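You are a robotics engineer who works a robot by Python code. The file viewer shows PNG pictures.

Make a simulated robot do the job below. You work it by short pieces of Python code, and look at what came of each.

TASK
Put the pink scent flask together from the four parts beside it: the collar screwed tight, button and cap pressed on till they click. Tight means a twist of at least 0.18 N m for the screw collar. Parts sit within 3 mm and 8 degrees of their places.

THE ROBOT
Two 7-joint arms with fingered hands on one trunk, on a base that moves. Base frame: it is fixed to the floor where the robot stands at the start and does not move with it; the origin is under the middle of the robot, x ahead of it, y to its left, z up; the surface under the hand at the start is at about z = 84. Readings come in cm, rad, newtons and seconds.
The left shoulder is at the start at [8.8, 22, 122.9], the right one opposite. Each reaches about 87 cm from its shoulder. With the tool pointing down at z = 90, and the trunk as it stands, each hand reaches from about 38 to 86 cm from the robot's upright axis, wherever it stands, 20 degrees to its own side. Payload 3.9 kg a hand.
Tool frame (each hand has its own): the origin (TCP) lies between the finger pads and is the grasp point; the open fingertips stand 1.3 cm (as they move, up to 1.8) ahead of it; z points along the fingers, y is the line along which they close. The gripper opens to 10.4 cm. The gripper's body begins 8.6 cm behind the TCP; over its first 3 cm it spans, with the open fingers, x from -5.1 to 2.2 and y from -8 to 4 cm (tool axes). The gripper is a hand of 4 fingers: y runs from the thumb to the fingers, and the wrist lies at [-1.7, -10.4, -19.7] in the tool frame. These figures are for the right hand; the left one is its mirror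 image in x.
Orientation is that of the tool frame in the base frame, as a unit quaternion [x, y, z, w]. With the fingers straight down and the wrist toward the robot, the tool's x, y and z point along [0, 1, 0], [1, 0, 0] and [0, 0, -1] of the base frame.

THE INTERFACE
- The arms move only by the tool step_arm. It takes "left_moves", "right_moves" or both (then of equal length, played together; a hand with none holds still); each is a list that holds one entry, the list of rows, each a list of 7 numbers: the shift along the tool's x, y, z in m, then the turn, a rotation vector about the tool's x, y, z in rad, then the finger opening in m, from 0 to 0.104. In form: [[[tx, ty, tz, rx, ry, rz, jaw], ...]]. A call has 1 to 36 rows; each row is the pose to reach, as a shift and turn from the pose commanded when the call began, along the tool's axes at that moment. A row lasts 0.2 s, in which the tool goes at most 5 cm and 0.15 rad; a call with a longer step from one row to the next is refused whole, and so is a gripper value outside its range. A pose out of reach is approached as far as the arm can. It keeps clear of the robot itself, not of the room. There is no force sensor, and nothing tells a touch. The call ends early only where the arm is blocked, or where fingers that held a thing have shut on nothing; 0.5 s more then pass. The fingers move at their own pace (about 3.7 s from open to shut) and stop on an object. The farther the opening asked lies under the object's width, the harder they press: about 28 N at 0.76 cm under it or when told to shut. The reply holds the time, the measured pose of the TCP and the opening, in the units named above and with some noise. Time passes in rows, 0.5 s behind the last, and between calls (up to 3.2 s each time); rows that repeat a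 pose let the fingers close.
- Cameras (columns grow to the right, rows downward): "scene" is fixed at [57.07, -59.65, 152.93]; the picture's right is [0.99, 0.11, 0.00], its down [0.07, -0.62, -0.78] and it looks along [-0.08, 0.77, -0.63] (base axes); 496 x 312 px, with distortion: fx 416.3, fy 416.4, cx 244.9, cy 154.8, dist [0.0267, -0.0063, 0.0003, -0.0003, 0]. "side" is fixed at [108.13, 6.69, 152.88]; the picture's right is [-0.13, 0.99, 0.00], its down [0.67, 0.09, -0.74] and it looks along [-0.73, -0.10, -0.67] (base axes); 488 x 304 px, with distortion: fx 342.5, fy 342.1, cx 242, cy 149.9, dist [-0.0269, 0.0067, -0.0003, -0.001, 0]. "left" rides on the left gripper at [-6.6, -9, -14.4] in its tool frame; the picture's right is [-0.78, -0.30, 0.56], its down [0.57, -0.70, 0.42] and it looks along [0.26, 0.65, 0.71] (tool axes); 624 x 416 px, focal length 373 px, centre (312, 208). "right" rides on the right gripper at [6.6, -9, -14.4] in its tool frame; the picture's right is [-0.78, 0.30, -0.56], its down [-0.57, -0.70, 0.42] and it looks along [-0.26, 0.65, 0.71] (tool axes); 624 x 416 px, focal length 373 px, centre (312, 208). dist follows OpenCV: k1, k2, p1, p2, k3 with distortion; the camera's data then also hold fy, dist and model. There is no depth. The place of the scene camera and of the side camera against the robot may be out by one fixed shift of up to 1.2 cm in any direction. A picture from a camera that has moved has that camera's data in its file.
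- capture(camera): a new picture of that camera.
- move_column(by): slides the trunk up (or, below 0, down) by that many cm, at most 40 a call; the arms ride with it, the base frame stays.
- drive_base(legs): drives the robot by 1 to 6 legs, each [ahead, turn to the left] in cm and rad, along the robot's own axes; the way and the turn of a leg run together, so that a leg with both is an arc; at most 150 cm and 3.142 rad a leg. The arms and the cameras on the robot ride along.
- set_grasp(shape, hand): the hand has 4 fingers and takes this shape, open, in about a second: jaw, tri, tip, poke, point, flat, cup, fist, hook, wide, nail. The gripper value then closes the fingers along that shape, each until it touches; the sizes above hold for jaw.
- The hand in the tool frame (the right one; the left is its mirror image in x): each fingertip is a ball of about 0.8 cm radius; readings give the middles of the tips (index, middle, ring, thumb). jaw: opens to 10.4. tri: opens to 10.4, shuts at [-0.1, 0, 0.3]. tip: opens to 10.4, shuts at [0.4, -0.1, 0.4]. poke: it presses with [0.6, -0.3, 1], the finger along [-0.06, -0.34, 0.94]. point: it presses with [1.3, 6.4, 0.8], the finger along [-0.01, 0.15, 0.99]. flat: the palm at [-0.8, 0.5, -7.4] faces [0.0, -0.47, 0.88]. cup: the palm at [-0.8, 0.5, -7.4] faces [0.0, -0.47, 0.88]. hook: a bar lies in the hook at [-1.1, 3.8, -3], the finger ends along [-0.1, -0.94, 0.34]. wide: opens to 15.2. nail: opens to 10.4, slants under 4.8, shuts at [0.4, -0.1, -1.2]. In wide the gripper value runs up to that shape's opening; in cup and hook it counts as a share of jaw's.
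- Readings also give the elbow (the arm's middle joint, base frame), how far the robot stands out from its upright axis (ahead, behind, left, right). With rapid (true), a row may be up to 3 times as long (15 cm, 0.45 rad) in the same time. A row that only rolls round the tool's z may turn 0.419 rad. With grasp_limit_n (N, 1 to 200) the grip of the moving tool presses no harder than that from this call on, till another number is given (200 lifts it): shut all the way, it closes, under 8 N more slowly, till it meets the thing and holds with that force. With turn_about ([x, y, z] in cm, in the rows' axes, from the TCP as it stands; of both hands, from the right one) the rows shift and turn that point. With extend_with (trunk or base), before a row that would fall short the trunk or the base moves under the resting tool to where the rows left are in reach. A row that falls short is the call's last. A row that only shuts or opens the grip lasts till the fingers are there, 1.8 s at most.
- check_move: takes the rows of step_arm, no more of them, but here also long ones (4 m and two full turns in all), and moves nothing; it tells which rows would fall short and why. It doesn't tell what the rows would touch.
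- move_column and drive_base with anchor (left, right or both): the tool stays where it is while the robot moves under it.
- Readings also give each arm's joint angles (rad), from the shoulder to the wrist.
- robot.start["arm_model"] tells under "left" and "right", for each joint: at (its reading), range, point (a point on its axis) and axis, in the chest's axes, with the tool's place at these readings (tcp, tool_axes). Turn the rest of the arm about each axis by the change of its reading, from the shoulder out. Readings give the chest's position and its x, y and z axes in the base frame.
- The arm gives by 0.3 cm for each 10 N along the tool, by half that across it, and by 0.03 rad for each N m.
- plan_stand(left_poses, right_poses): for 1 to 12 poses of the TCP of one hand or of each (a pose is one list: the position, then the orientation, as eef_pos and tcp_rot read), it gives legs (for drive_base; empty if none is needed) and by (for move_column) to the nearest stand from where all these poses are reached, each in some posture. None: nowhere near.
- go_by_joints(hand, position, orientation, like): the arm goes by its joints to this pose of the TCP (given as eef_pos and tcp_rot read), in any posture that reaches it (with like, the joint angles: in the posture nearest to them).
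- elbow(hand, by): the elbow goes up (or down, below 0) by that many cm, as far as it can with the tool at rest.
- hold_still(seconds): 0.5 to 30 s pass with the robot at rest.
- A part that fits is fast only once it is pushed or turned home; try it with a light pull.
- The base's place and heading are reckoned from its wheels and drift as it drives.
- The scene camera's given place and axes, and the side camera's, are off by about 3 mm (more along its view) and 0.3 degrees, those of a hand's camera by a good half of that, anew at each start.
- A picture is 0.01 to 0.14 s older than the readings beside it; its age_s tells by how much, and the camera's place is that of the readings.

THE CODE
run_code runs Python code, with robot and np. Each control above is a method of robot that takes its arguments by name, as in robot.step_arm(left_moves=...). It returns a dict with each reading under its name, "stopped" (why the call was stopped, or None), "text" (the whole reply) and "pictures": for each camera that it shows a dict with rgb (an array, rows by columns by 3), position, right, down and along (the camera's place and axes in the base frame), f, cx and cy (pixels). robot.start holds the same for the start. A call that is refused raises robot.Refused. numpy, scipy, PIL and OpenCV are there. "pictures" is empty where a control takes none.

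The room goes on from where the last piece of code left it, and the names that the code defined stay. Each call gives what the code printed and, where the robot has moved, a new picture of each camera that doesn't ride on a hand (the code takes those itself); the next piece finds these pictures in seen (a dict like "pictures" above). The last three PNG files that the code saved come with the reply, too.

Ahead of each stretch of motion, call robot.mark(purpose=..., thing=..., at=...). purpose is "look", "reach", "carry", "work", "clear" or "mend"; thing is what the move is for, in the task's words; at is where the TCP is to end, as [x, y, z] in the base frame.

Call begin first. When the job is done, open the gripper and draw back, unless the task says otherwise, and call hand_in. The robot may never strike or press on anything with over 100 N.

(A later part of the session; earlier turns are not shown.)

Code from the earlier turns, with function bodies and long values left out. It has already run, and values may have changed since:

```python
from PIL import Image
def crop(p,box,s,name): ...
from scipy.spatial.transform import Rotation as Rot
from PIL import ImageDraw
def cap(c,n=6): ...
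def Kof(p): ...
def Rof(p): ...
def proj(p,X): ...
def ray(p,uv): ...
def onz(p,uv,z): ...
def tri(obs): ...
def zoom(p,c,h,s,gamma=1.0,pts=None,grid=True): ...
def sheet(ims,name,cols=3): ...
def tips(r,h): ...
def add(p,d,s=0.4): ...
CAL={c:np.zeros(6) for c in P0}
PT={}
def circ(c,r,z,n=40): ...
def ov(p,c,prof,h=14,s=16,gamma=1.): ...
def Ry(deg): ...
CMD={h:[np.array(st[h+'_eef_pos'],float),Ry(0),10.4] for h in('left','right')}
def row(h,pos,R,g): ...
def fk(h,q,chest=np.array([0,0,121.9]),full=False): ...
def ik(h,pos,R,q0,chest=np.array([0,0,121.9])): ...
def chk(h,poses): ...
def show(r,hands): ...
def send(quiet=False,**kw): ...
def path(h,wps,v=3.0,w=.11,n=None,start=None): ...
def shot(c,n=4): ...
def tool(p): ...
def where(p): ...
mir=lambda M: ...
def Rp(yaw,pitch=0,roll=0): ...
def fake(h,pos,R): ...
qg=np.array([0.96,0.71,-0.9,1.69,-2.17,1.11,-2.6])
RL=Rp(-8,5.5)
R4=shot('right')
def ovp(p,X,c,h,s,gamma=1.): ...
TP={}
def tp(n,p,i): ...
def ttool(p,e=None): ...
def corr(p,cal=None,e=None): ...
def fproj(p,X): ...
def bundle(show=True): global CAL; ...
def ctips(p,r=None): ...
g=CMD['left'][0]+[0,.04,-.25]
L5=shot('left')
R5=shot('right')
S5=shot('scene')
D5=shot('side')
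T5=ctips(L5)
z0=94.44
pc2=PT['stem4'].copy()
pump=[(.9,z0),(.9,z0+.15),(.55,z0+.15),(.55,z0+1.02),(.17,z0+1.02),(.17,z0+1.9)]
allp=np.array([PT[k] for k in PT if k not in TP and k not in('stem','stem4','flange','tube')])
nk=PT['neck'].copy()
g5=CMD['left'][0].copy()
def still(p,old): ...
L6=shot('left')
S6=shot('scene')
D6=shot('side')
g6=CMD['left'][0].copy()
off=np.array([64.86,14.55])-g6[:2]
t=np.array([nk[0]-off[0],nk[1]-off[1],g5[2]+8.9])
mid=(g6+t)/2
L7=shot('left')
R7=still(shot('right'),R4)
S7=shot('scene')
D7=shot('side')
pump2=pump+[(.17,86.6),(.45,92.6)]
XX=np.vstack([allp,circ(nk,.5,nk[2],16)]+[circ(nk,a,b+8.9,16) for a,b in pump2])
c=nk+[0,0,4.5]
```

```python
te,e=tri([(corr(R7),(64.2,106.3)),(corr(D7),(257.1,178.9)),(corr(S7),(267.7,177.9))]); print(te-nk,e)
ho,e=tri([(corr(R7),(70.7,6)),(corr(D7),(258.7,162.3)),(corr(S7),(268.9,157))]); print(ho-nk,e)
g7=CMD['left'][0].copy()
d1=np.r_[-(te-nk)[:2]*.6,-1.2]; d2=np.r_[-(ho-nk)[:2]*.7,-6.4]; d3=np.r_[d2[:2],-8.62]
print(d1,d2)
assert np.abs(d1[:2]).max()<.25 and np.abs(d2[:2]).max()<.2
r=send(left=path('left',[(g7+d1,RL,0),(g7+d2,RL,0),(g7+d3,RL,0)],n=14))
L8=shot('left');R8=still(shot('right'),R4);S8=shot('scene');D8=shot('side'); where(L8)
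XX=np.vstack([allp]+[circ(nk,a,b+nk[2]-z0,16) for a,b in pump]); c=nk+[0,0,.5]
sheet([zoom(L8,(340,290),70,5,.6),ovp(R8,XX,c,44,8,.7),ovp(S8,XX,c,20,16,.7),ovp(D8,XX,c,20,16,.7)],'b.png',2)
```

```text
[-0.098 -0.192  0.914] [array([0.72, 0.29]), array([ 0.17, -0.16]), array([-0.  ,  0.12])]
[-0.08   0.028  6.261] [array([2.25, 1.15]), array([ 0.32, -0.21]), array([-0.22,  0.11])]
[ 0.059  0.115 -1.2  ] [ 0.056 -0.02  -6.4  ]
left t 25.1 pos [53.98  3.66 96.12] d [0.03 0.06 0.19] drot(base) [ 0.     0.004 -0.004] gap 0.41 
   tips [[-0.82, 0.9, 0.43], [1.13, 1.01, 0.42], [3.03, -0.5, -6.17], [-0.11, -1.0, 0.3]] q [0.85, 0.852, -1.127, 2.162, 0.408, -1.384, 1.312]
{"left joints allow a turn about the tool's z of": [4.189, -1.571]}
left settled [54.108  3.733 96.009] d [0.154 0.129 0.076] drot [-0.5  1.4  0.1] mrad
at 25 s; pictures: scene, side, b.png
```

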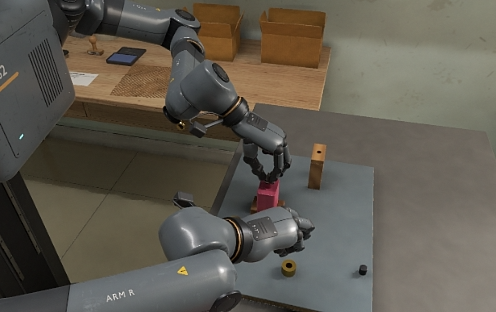

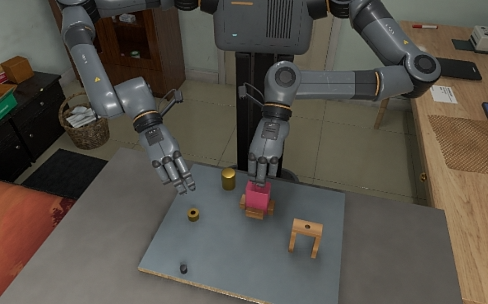

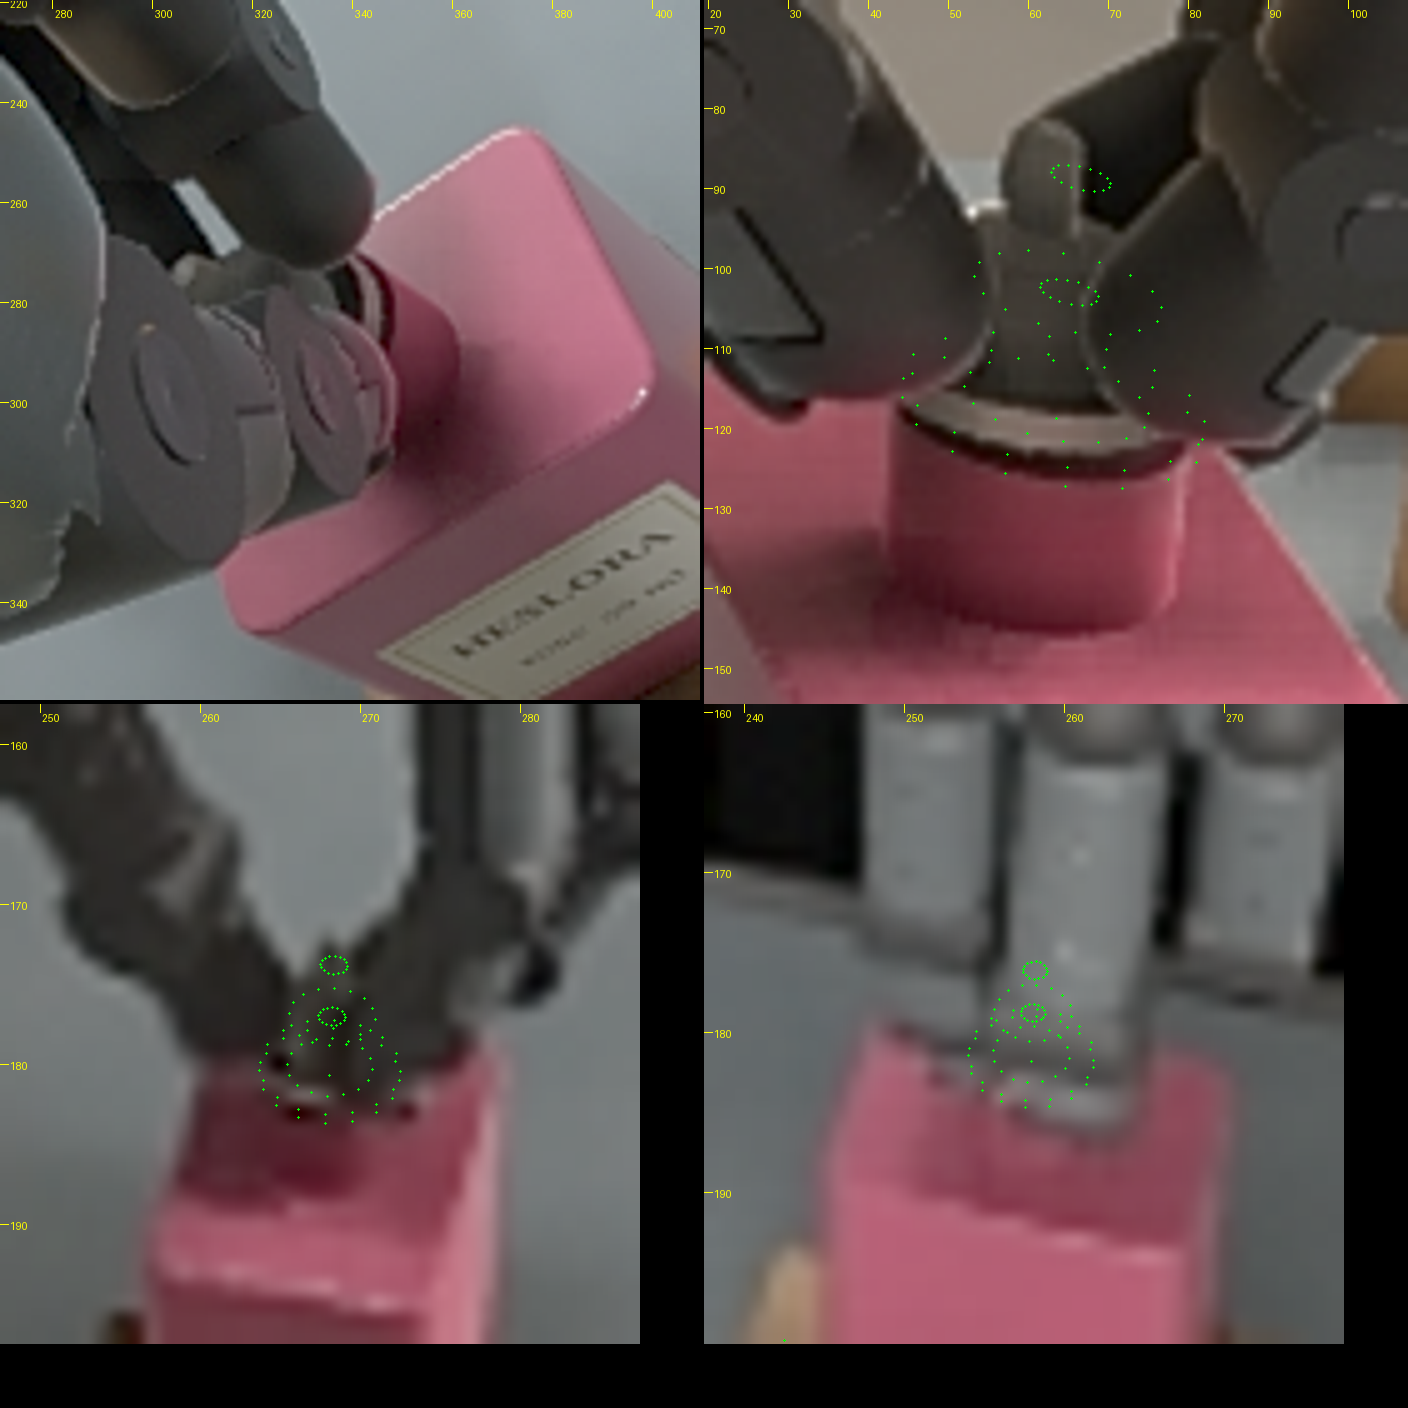

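```python
X=np.array([nk-[0,0,1.3],nk+[0,0,8],nk-[0,0,9]])
ql=np.array(r['left_joint angles'])
for pos,y,pi,ro in [([56,22,94],-40,25,-15),([56,21,94],-40,28,-20),([56,21,94],-38,25,-25),([56,20,94],-35,25,-25),([56,21,93],-45,28,-25)]:
    R=Rp(y,pi,ro); f=fake('left',pos,R); q,e=ik('left',np.array(pos,float),R,ql)
    pts=fk('left',q,full=True)[2]
    print(pos,y,pi,ro,f['position'],'\n',proj(f,X).round().tolist(),q,round(e,2),'wrist',pts[5],'elbow',pts[3])
    chk('left',[(CMD['left'][0]+[0,0,4],RL),(pos,R)])
```

```text
[56, 22, 94] -40 25 -15 [ 43.007  29.445 104.359] 
 [[492.0, 111.0], [456.0, -28.0], [514.0, 199.0]] [ 0.808  1.516 -1.403  1.826  0.225  0.377  1.273] 0.0 wrist [ 47.056  38.264 106.395] elbow [ 18.05   49.562 122.129]
every row is in reach
[56, 21, 94] -40 28 -20 [ 43.427  29.883 103.725] 
 [[482.0, 140.0], [453.0, 5.0], [501.0, 228.0]] [ 0.762  1.465 -1.362  1.765  0.242  0.479  1.278] 0.0 wrist [ 47.836  38.687 104.894] elbow [ 18.57   49.311 120.633]
every row is in reach
[56, 21, 94] -38 25 -25 [ 44.376  30.214 104.561] 
 [[481.0, 148.0], [467.0, 11.0], [490.0, 235.0]] [ 0.845  1.452 -1.448  1.714  0.198  0.534  1.42 ] 0.0 wrist [ 48.897  39.024 105.084] elbow [ 19.573  48.949 121.12 ]
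every row is in reach
[56, 20, 94] -35 25 -25 [ 43.909  28.593 104.561] 
 [[489.0, 154.0], [475.0, 11.0], [497.0, 244.0]] [ 0.812  1.461 -1.413  1.785  0.258  0.434  1.375] 0.0 wrist [ 47.963  37.627 105.084] elbow [ 19.115  49.126 120.998]
every row is in reach
[56, 21, 93] -45 28 -25 [ 45.209  31.939 102.77 ] 
 [[452.0, 143.0], [431.0, 14.0], [467.0, 229.0]] [ 0.844  1.373 -1.458  1.572  0.154  0.712  1.384] 0.0 wrist [ 50.752  40.149 103.195] elbow [ 21.015  48.168 119.485]
every row is in reach
at 25 s; pictures: scene, side
```

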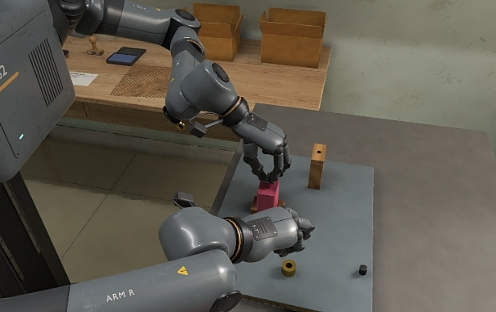

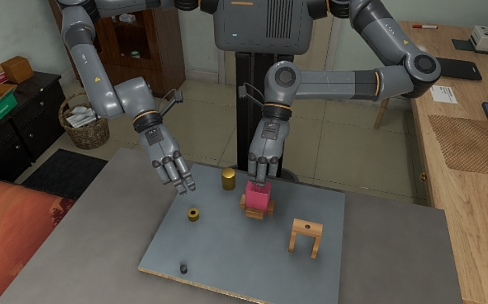

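```python
out=[]
for pos in ([53,19,95],[55,19,96],[53,19,97],[51,20,96],[53,20,98]):
  for y in(-25,-35,-45):
    for pi in(5,12,18):
      for ro in(-8,-16):
        R=Rp(y,pi,ro); f=fake('left',pos,R); uv=proj(f,X)
        if uv[0,1]<125 or uv[0,0]>550: continue
        q,e=ik('left',np.array(pos,float),R,ql)
        if q[5]<-.15 and e<.01: out.append((np.linalg.norm(f['position']-nk),pos,y,pi,ro,f['position'].round(1),uv.round().tolist(),q.round(2)))
for o in sorted(out,key=lambda o:o[5][2])[:14]: print(*o)
print(ik('right',np.array([59.2,-11.3,90]),Ry(20),qg), ik('right',np.array([54.2,3.5,96]),Ry(40),qg))
```

```text
28.014603028814705 [53, 19, 95] -35 18 -16 [ 40.7  24.7 107.1] [[450.0, 134.0], [417.0, -5.0], [469.0, 215.0]] [ 0.06  0.98 -0.19  2.14  1.32 -0.83 -0.06]
29.072443344002295 [53, 19, 95] -45 18 -16 [ 41.9  26.8 107.1] [[414.0, 137.0], [377.0, 9.0], [437.0, 213.0]] [ 0.12  0.77 -0.07  2.03  1.43 -1.13 -0.33]
27.78252941412961 [55, 19, 96] -45 18 -8 [ 42.4  25.2 107.7] [[451.0, 125.0], [399.0, -5.0], [482.0, 203.0]] [ 0.17  0.95 -0.21  2.07  1.36 -0.92 -0.24]
30.436443032583032 [51, 20, 96] -45 18 -8 [ 38.4  26.2 107.7] [[406.0, 125.0], [352.0, 12.0], [439.0, 195.0]] [ 0.    0.88 -0.06  2.2   1.33 -1.01 -0.27]
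27.574982468347237 [55, 19, 96] -35 18 -16 [ 42.7  24.7 108.1] [[481.0, 147.0], [454.0, 5.0], [496.0, 229.0]] [ 0.14  0.97 -0.21  2.08  1.34 -0.86 -0.06]
28.731458975507934 [55, 19, 96] -45 18 -16 [ 43.9  26.8 108.1] [[444.0, 146.0], [411.0, 16.0], [463.0, 223.0]] [ 0.2   0.77 -0.09  1.97  1.44 -1.14 -0.32]
30.201728222710972 [51, 20, 96] -35 18 -16 [ 38.7  25.7 108.1] [[435.0, 137.0], [402.0, 14.0], [454.0, 212.0]] [-0.03  0.87 -0.05  2.2   1.3  -0.96 -0.09]
31.175484299321024 [51, 20, 96] -45 18 -16 [ 39.9  27.8 108.1] [[399.0, 142.0], [361.0, 28.0], [422.0, 213.0]] [ 0.05  0.73  0.02  2.1   1.42 -1.2  -0.33]
26.633186111825925 [53, 19, 97] -25 18 -8 [ 39.1  20.5 108.7] [[504.0, 135.0], [459.0, -8.0], [530.0, 216.0]] [ 0.51  1.6  -0.99  2.26  0.37 -0.32  1.22]
29.153509301944485 [53, 19, 97] -45 18 -8 [ 40.4  25.2 108.7] [[430.0, 140.0], [377.0, 23.0], [461.0, 211.0]] [ 0.1   0.93 -0.14  2.15  1.34 -0.97 -0.22]
28.955261016285082 [53, 19, 97] -35 18 -16 [ 40.7  24.7 109.1] [[456.0, 157.0], [426.0, 30.0], [474.0, 233.0]] [ 0.06  0.93 -0.13  2.16  1.31 -0.92 -0.04]
29.979928613146296 [53, 19, 97] -45 18 -16 [ 41.9  26.8 109.1] [[421.0, 158.0], [386.0, 41.0], [442.0, 230.0]] [ 0.14  0.76 -0.04  2.05  1.43 -1.17 -0.29]
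26.043411949310734 [55, 19, 96] -25 12 -16 [ 43.1  21.9 109.5] [[517.0, 142.0], [509.0, -18.0], [521.0, 225.0]] [ 0.78  1.55 -1.16  2.18  1.05 -0.32  0.75]
27.23516862580393 [55, 19, 96] -35 12 -16 [ 43.8  24.  109.5] [[477.0, 134.0], [458.0, -11.0], [487.0, 213.0]] [ 0.23  1.03 -0.28  2.06  1.34 -0.92  0.04]
(array([ 0.811,  0.969, -0.87 ,  1.668, -2.204,  0.975, -2.645]), np.float64(4.244888978366971e-05)) (array([ 0.998,  0.731, -0.92 ,  1.698, -2.136,  1.108, -2.768]), np.float64(2.7981993088327662e-05))
at 25 s; pictures: none, as the robot has not moved
```

```python
co=PT['collar'].copy(); ZM=85.59
RO=Rp(-42,15,-13); po=np.array([54,20,96.])
CMD['right']=[ttool(R4)[0].copy(),ttool(R4)[1],5.0]
RC=Rp(20,1.5); PC=np.array([-.11,.12,.38])
gc=np.array([co[0],co[1],ZM+1.2])-RC.apply(PC)
g8=CMD['left'][0].copy()
a=chk('left',[(g8+[0,0,4],RL),(po,RO)]); b=chk('right',[(gc+[0,0,4],RC)])
assert 'every row' in a['text'] and 'every row' in b['text']
robot.mark(purpose='clear',thing='pump',at=[float(v) for v in po])
s0=(g8,RL,1.9)
pl=[s0]+path('left',[(g8+[0,0.1,3.2],RL,2.6),(g8+[0,8,4.5],Rp(-22,9,-5),2.6),(po,RO,2.6)],start=s0,n=14)
pr=[tuple(CMD['right'])]*5+path('right',[(gc+[0,0,4],RC,4.2)],n=10)
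r=send(left=pl,right=pr)
L9=shot('left');R9=shot('right');S9=shot('scene');D9=shot('side'); where(L9); where(R9)
Image.fromarray(np.vstack([L9['rgb'],R9['rgb']])).resize((1248,1664),Image.BICUBIC).save('c.png')
```

```text
every row is in reach
every row is in reach
left t 29.4 pos [54.01 19.98 96.1 ] d [ 0.01 -0.02  0.1 ] drot(base) [-0.004  0.005 -0.001] gap 2.52 
   tips [[-0.88, 2.12, 0.43], [1.09, 2.1, 0.37], [3.03, -0.76, -5.42], [0.12, -2.06, 0.29]] q [0.599, 1.497, -0.813, 2.079, 1.85, -0.48, -0.229]
right t 29.4 pos [ 59.09 -11.51  91.06] d [ 0.04 -0.23 -0.11] drot(base) [-0.002  0.     0.004] gap 4.26 
   tips [[0.89, 2.89, 0.39], [-1.04, 2.88, 0.39], [-2.97, -0.7, -5.42], [0.0, -3.07, 0.3]] q [1.124, 1.108, -1.269, 1.703, -2.087, 0.785, -2.459]
{"left joints allow a turn about the tool's z of": [2.967, 0.0], "right joints allow a turn about the tool's z of": [5.934, -0.175]}
left settled [53.952 20.007 95.751] d [-0.048  0.007 -0.249] drot [-1.2  4.7 -0.7] mrad
right settled [ 59.12  -11.512  91.125] d [ 0.066 -0.231 -0.042] drot [ 1.3 -0.8  3.8] mrad
at 29 s; pictures: scene, side, c.png
```

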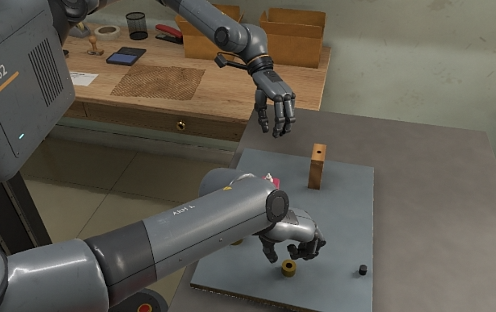

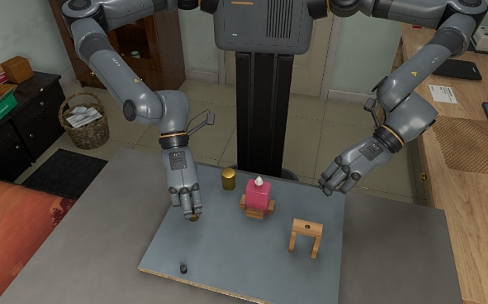

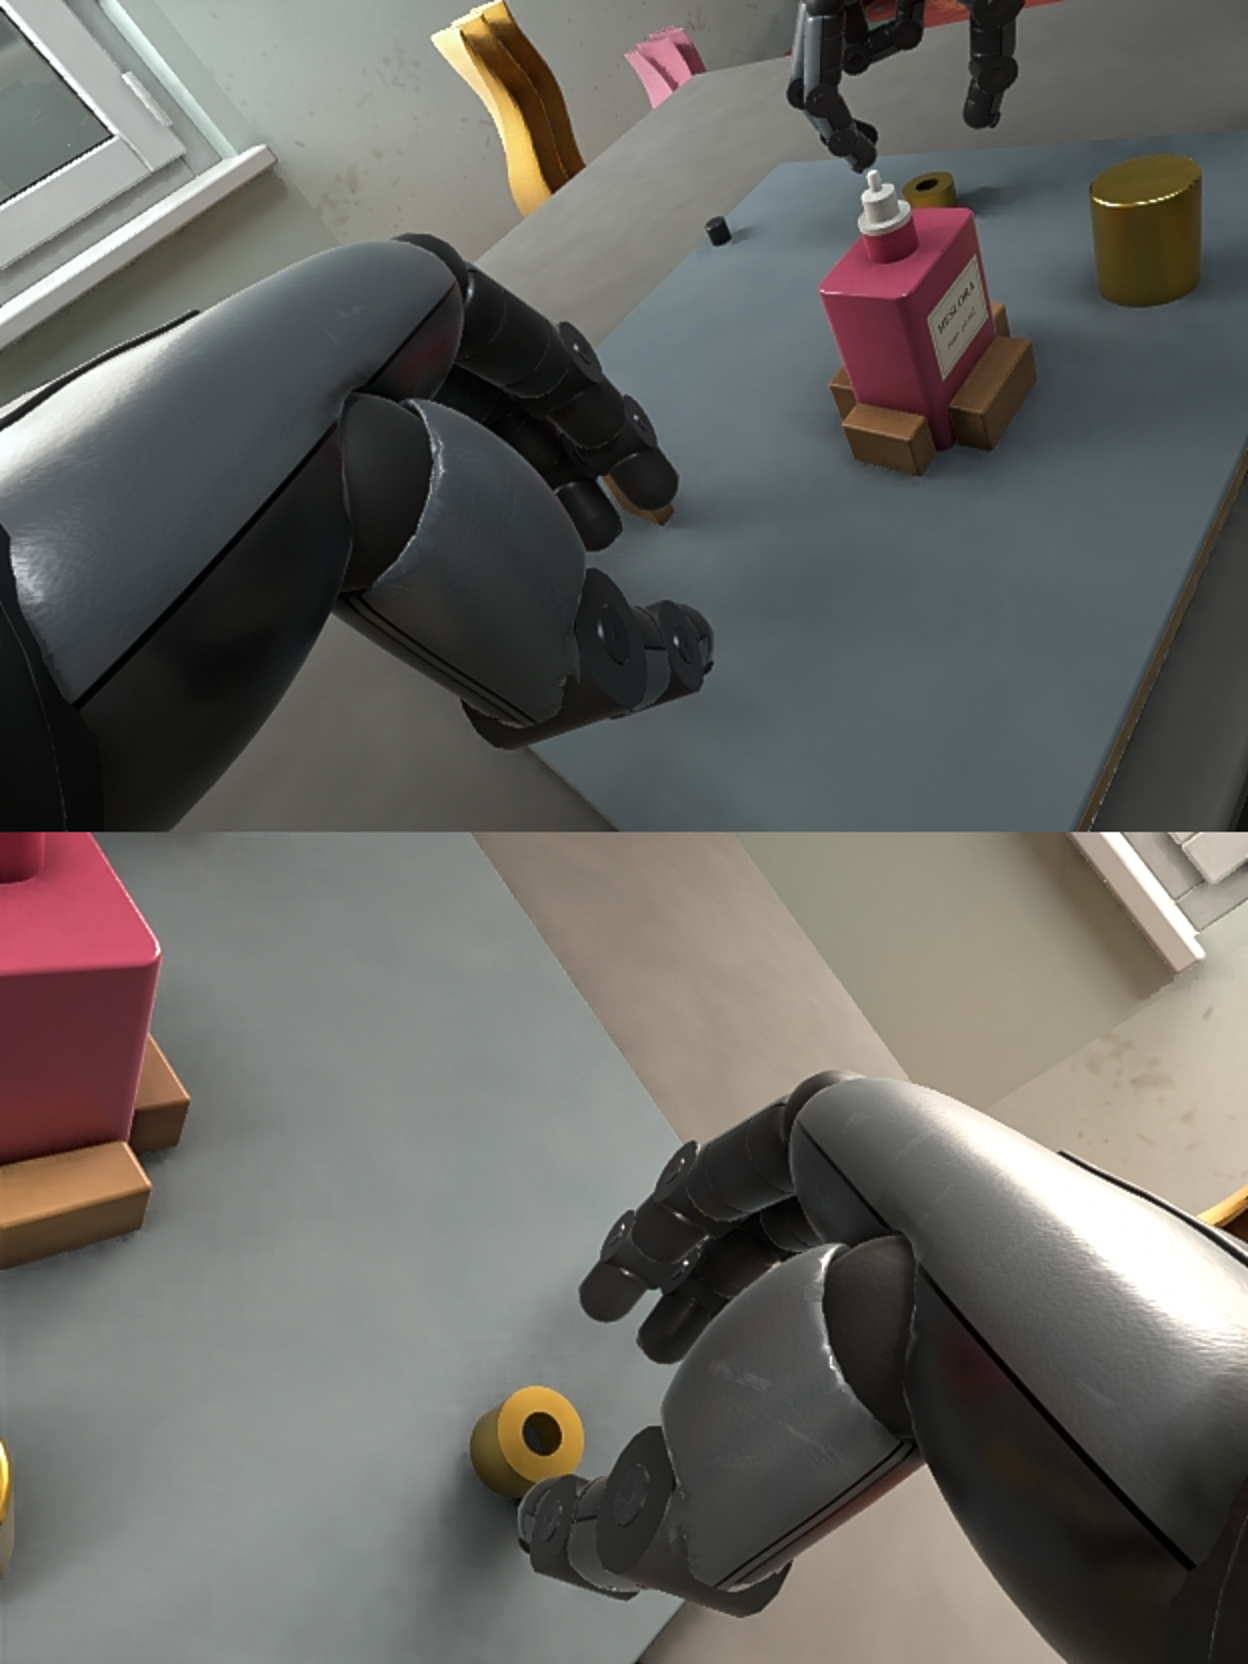

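```python
def prior(p):
    h=p['cam']; a,R=tool(p); b=np.array(p['read'][h+'_eef_pos']); Rb=Rot.from_quat(p['read'][h+'_tcp_rot'])
    p['tool']=((a+b)/2,Rot.concatenate([R,Rb]).mean()); return p
prior(L9);prior(R9)
T9=ctips(R9)
XX=np.vstack([allp,T9]+[circ(nk,a,b+nk[2]-z0,16) for a,b in pump]+[circ(nk,.86,93.45,24)])
def tiles(lst,X=None,h=25,s=10,gamma=.7):
    ims=[]
    for p,c in lst:
        im=zoom(p,c,h,s,gamma=gamma,pts=None if X is None else proj(corr(p),X)); ImageDraw.Draw(im).text((30,im.height-14),'%s x0=%d y0=%d s=%d'%(p['cam'],int(c[0]-h),int(c[1]-h),s),fill=(0,255,255)); ims.append(im)
    return ims
sheet(tiles([(L9,(448,107)),(L9,(372,100)),(L9,(490,55)),(L9,(572,95)),(R9,(267,303)),(R9,(60,190)),(R9,(315,240)),(D9,(258,185)),(S9,(268,185))],XX),'a.png')
```

```text
at 29 s; pictures: a.png
```

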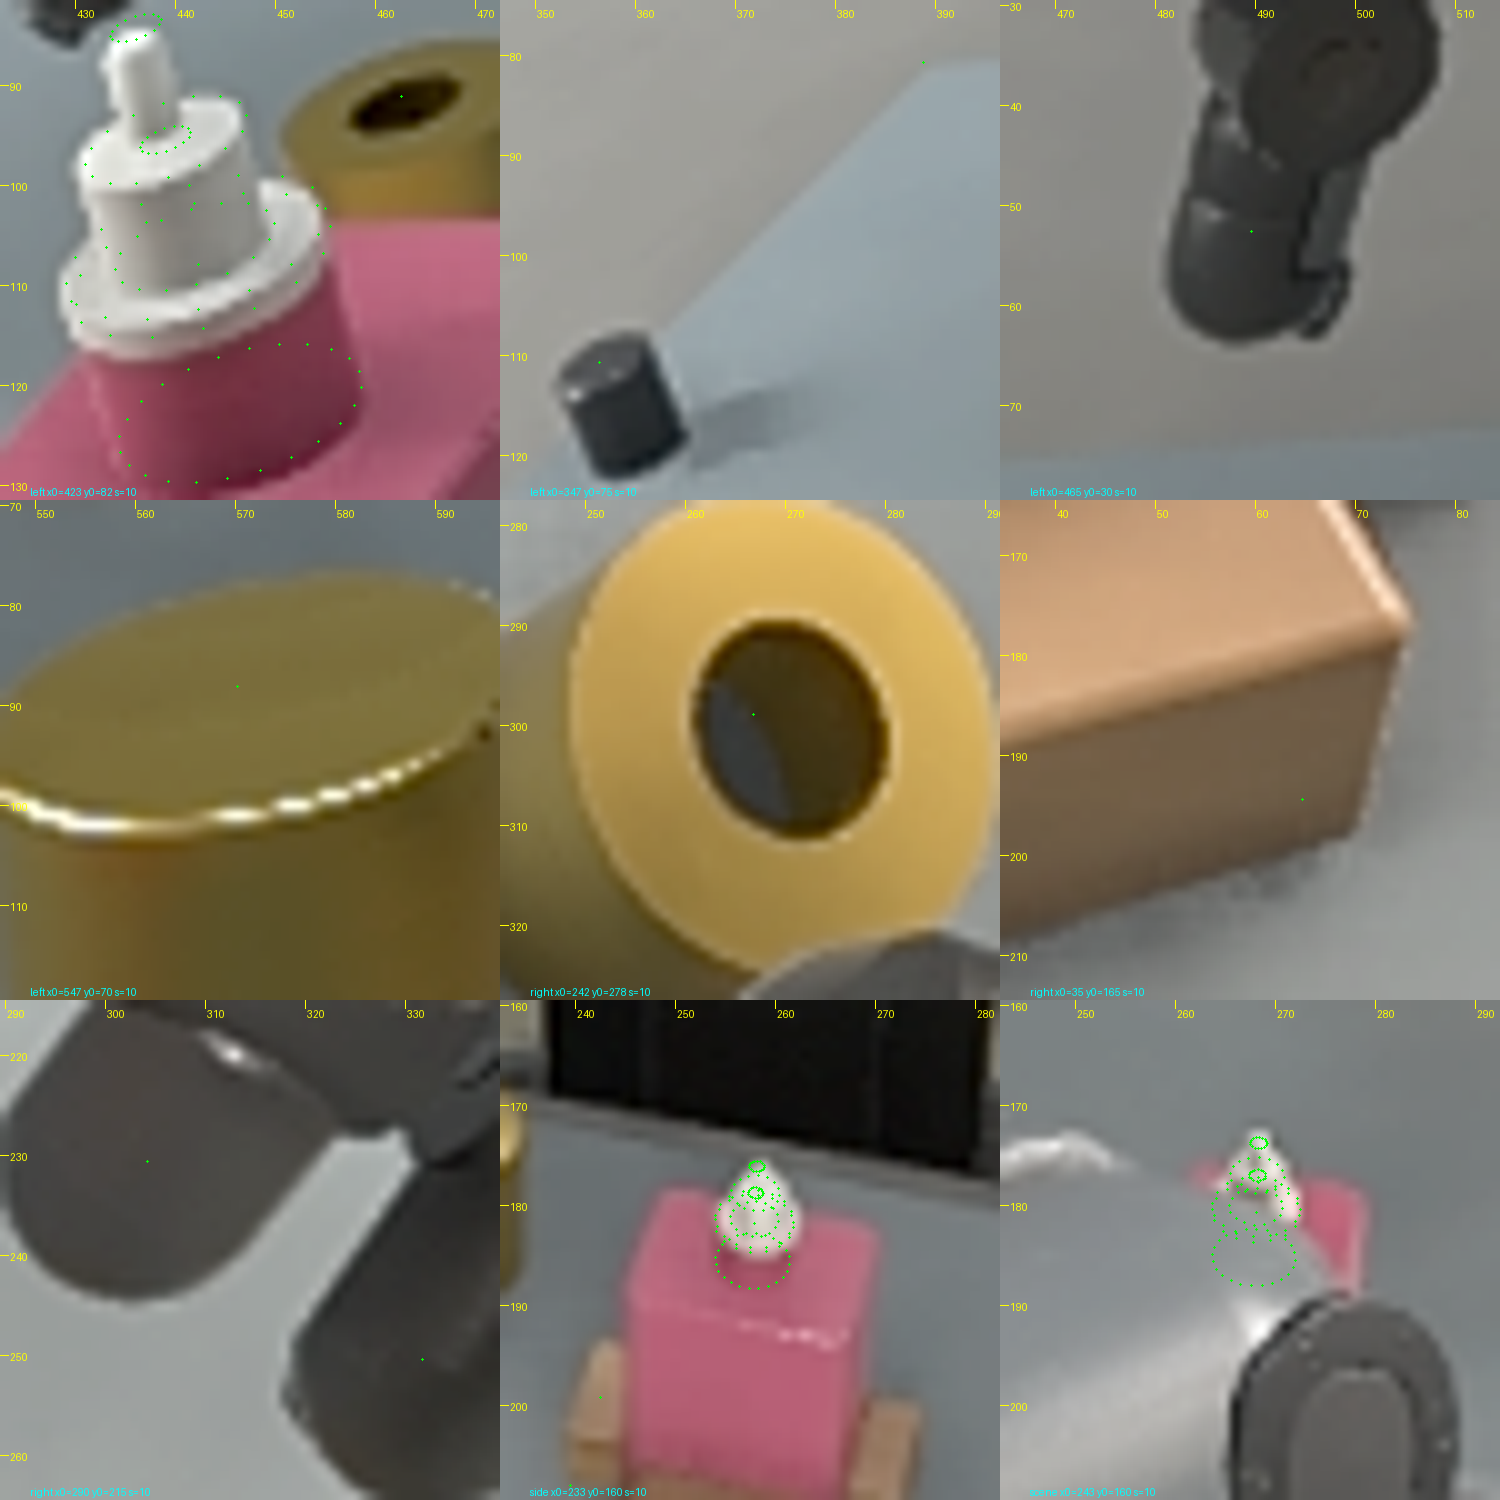

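```python
tp('Rin9',R9,0);tp('Rth9',R9,3)
add(L9,dict(stem9=(435.3,85.2),collar=(463,91.9),button=(356.7,111.1),m4=(389,81.2),Rth9=(488.6,56.7)),.5)
add(R9,dict(collar=(270.6,300.6),Rin9=(302.7,231.7)),.5); add(R9,dict(a2=(70.3,197.9)),.8)
add(D9,dict(stem9=(258.2,175.8))); add(S9,dict(stem9=(268.5,173.3)))
bundle(False)
for k in['stem9','neck','collar','button','cap','m1','Rin9','Rth9']: print(k,PT[k])
for p in(L9,R9): print(p['e'],ttool(p)[0],ttool(p)[0]-CMD[p['cam']][0],(ttool(p)[1]*CMD[p['cam']][1].inv()).as_rotvec())
print(CAL)
ZM=PT['m1'][2]; co=PT['collar'].copy(); nk=PT['neck'].copy()
cp=[(1.37,ZM),(1.37,co[2]-.05),(.62,co[2])]
sheet([ov(R9,co,cp,h=36,s=8),ov(R4,co,cp,h=32,s=9),ov(L9,nk,[(a,b+nk[2]-z0) for a,b in pump]+[(.86,93.4)],h=32,s=9),ov(L9,PT['cap'],[(1.75,ZM),(1.75,90.4)],h=48,s=6)],'a.png',2)
```

```text
cost 45.527767920523985 137
stem9 [54.237  3.58  96.732]
neck [54.222  3.535 94.747]
collar [ 59.193 -11.392  87.473]
button [ 73.163 -10.197  87.079]
cap [48.039 -4.592 90.497]
m1 [46.788 25.669 85.625]
Rin9 [61.427 -9.507 90.659]
Rth9 [ 56.237 -12.373  90.606]
[-0.022 -0.036  0.076 -0.001  0.     0.001] [53.959 19.957 96.001] [-0.041 -0.043  0.001] [-0.003  0.005 -0.   ]
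[-0.041  0.164 -0.075  0.001  0.001 -0.   ] [ 59.064 -11.347  91.018] [ 0.01  -0.066 -0.149] [0.001 0.    0.004]
{'scene': array([-0.15 ,  0.005, -0.071,  0.003,  0.002, -0.004]), 'side': array([ 0.022,  0.082, -0.227, -0.003, -0.003, -0.003]), 'left': array([-0.115,  0.047, -0.317,  0.   ,  0.001,  0.001]), 'right': array([ 0.144, -0.028, -0.23 ,  0.001, -0.001,  0.002]), 'shift': array([-0.492, -0.011, -0.01 ])}
at 29 s; pictures: a.png
```

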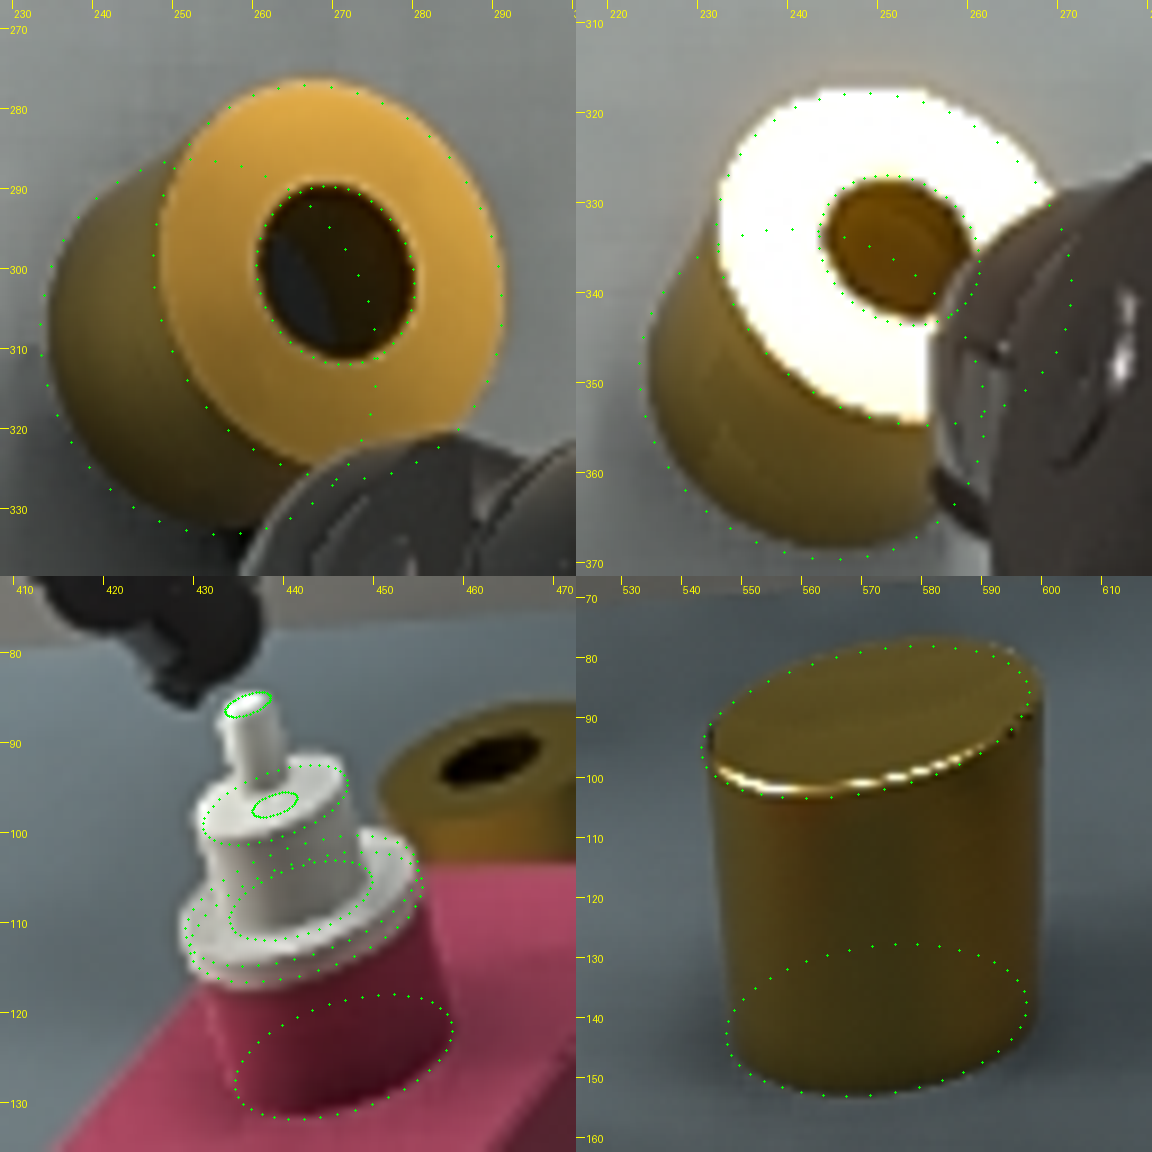

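```python
CMD['right']=[ttool(R9)[0].copy(),Rot.from_rotvec([0,0,.003])*RC,4.2]
gc=np.array([co[0],co[1],ZM+1.2])-RC.apply(PC)
robot.mark(purpose='reach',thing='collar',at=[float(v) for v in gc])
r=send(right=path('right',[(gc,RC,3.6)],n=6)+[(gc,RC,0)]*2,grasp_limit_n=12)
def look():
    l=still(shot('left'),L9); rr=prior(shot('right')); return l,rr,shot('scene'),shot('side')
L10,R10,S10,D10=look()
cp=[(1.34,ZM),(1.34,co[2]-.03),(.61,co[2])]
XX=np.vstack([allp,ctips(R10)]+[circ(co,a,b,24) for a,b in cp])
sheet([ovp(R10,XX,co,50,6,.7),ovp(L10,XX,co,30,10,.7),ovp(S10,XX,co,25,12,.7),ovp(D10,XX,co,25,12,.7)],'a.png',2)
print(ctips(R10))
```

```text
right t 32.6 pos [ 58.97 -11.41  87.25] d [-0.06 -0.08  0.05] drot(base) [ 0.001  0.001 -0.006] gap 1.89 
   tips [[0.82, 1.56, 0.45], [-1.11, 1.58, 0.31], [-3.02, -0.73, -5.95], [-0.03, -1.9, 0.35]] q [1.077, 1.061, -1.292, 1.662, -2.168, 0.742, -2.416]
{"right joints allow a turn about the tool's z of": [6.283, -0.175]}
[[ 60.175 -10.117  86.847]
 [ 60.84  -11.929  86.986]
 [ 59.152 -14.563  93.182]
 [ 57.201 -12.081  86.855]]
at 33 s; pictures: scene, side, a.png
```

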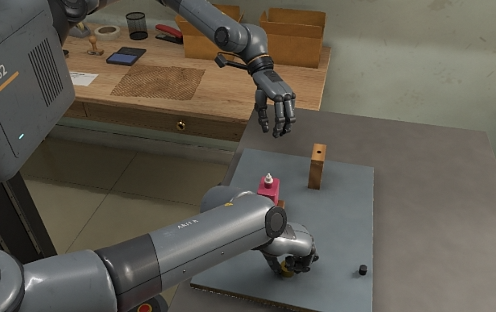

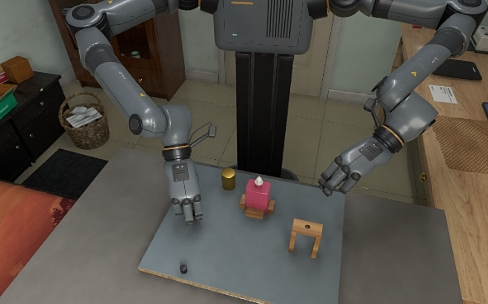

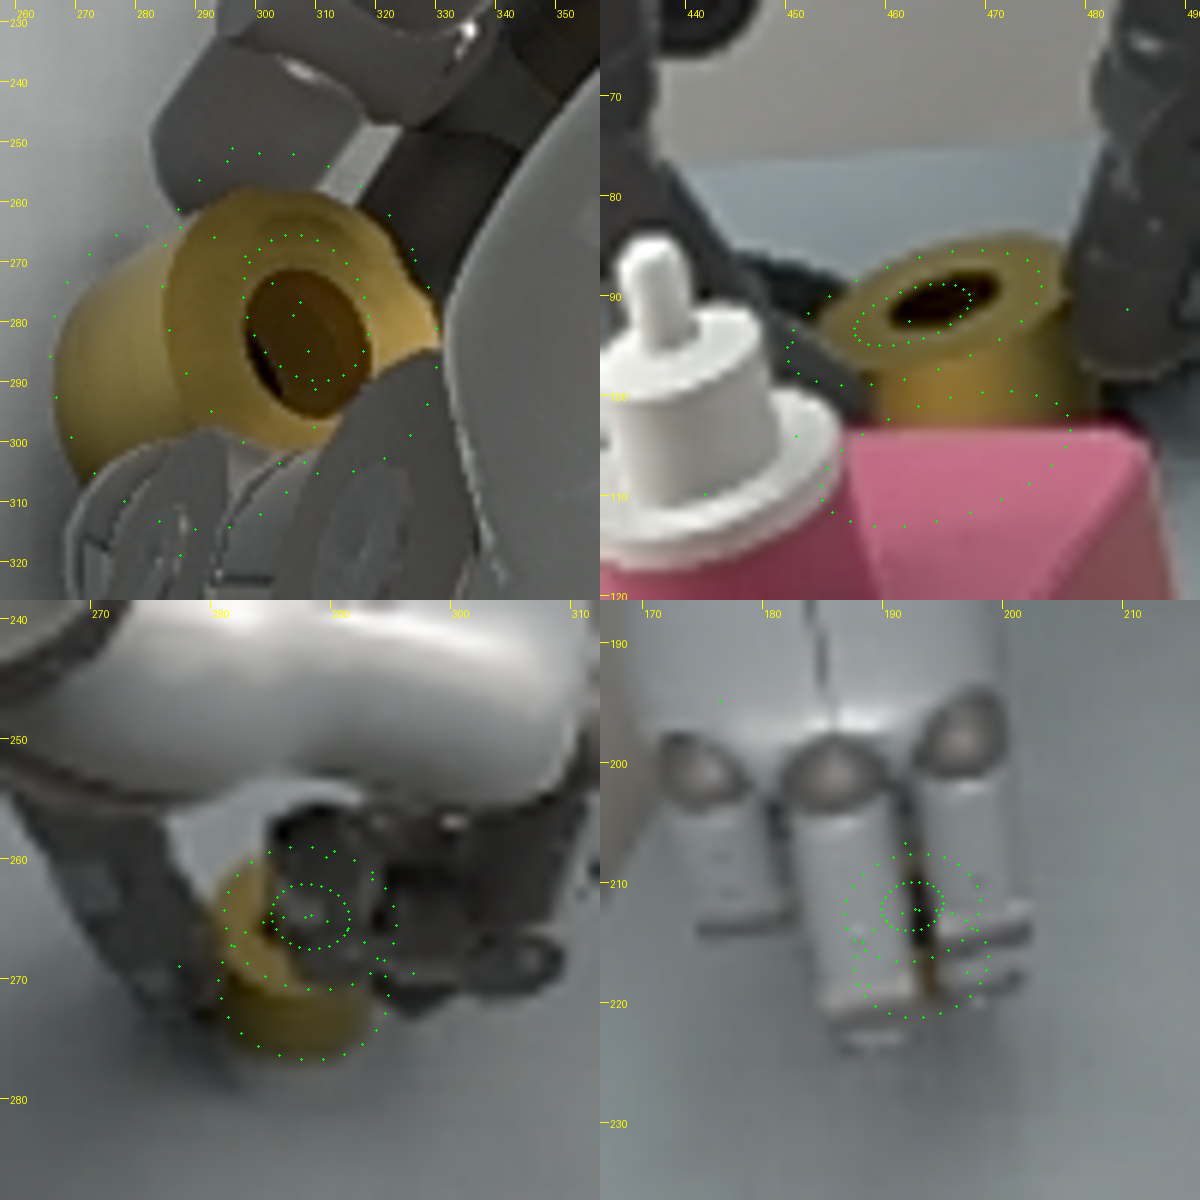

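```python
PC=np.array([-.1,-.08,.38]); ax=np.array([54.23,3.56])
def cpose(yaw,zb,xy=None,R=None):
    R=R or Rp(yaw,1.5); xy=ax if xy is None else xy
    return np.array([xy[0],xy[1],zb+1.2])-R.apply(PC),R
for y0 in(50,45,40):
    chk('right',[(gc+[0,0,8],RC),cpose(y0,98),cpose(y0,94)]+[cpose(y,93.8) for y in range(30,-150,-10)])
```

```text
every row is in reach
every row is in reach
every row is in reach
at 33 s; pictures: scene, side
```

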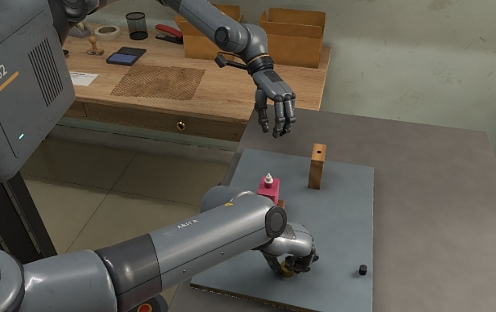

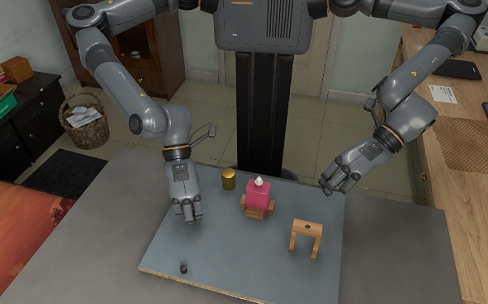

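```python
t,R45=cpose(45,96.6)
robot.mark(purpose='carry',thing='collar',at=[float(t[0]),float(t[1]),95.4])
r=send(right=path('right',[(gc+[-.3,1.5,7],Rp(23,1.5),0),(t+[1.5,-5,2.2],Rp(38,1.5),0),(t+[0,0,1.3],R45,0),(t,R45,0)],n=15))
L11,R11,S11,D11=look()
def cmodel(c,zb,n=24): return np.vstack([circ(c,1.34,zb,n),circ(c,1.34,zb+1.8,n),circ(c,.61,zb+1.83,n)])
XX=np.vstack([allp,ctips(R11),cmodel(ax,96.6),circ(nk,.86,93.42,24),circ(ax,.92,94.75,24)]); c=np.r_[ax,96]
sheet([ovp(R11,XX,c,64,6,.7),ovp(L11,XX,c,48,8,.7),ovp(S11,XX,c,25,14,.7),ovp(D11,XX,c,25,14,.7)],'a.png',2)
Image.fromarray(R11['rgb']).resize((1248,832),Image.BICUBIC).save('b.png')
```

```text
right t 36.0 pos [54.21  3.84 98.13] d [ 0.    0.16 -0.05] drot(base) [ 0.007  0.002 -0.003] gap 1.88 
   tips [[0.82, 1.56, 0.45], [-1.11, 1.58, 0.31], [-2.98, -0.51, -6.4], [-0.03, -1.9, 0.35]] q [1.281, 0.876, -1.232, 1.7, -1.874, 0.867, -2.763]
{"right joints allow a turn about the tool's z of": [5.934, 0.0]}
at 36 s; pictures: scene, side, a.png, b.png
```

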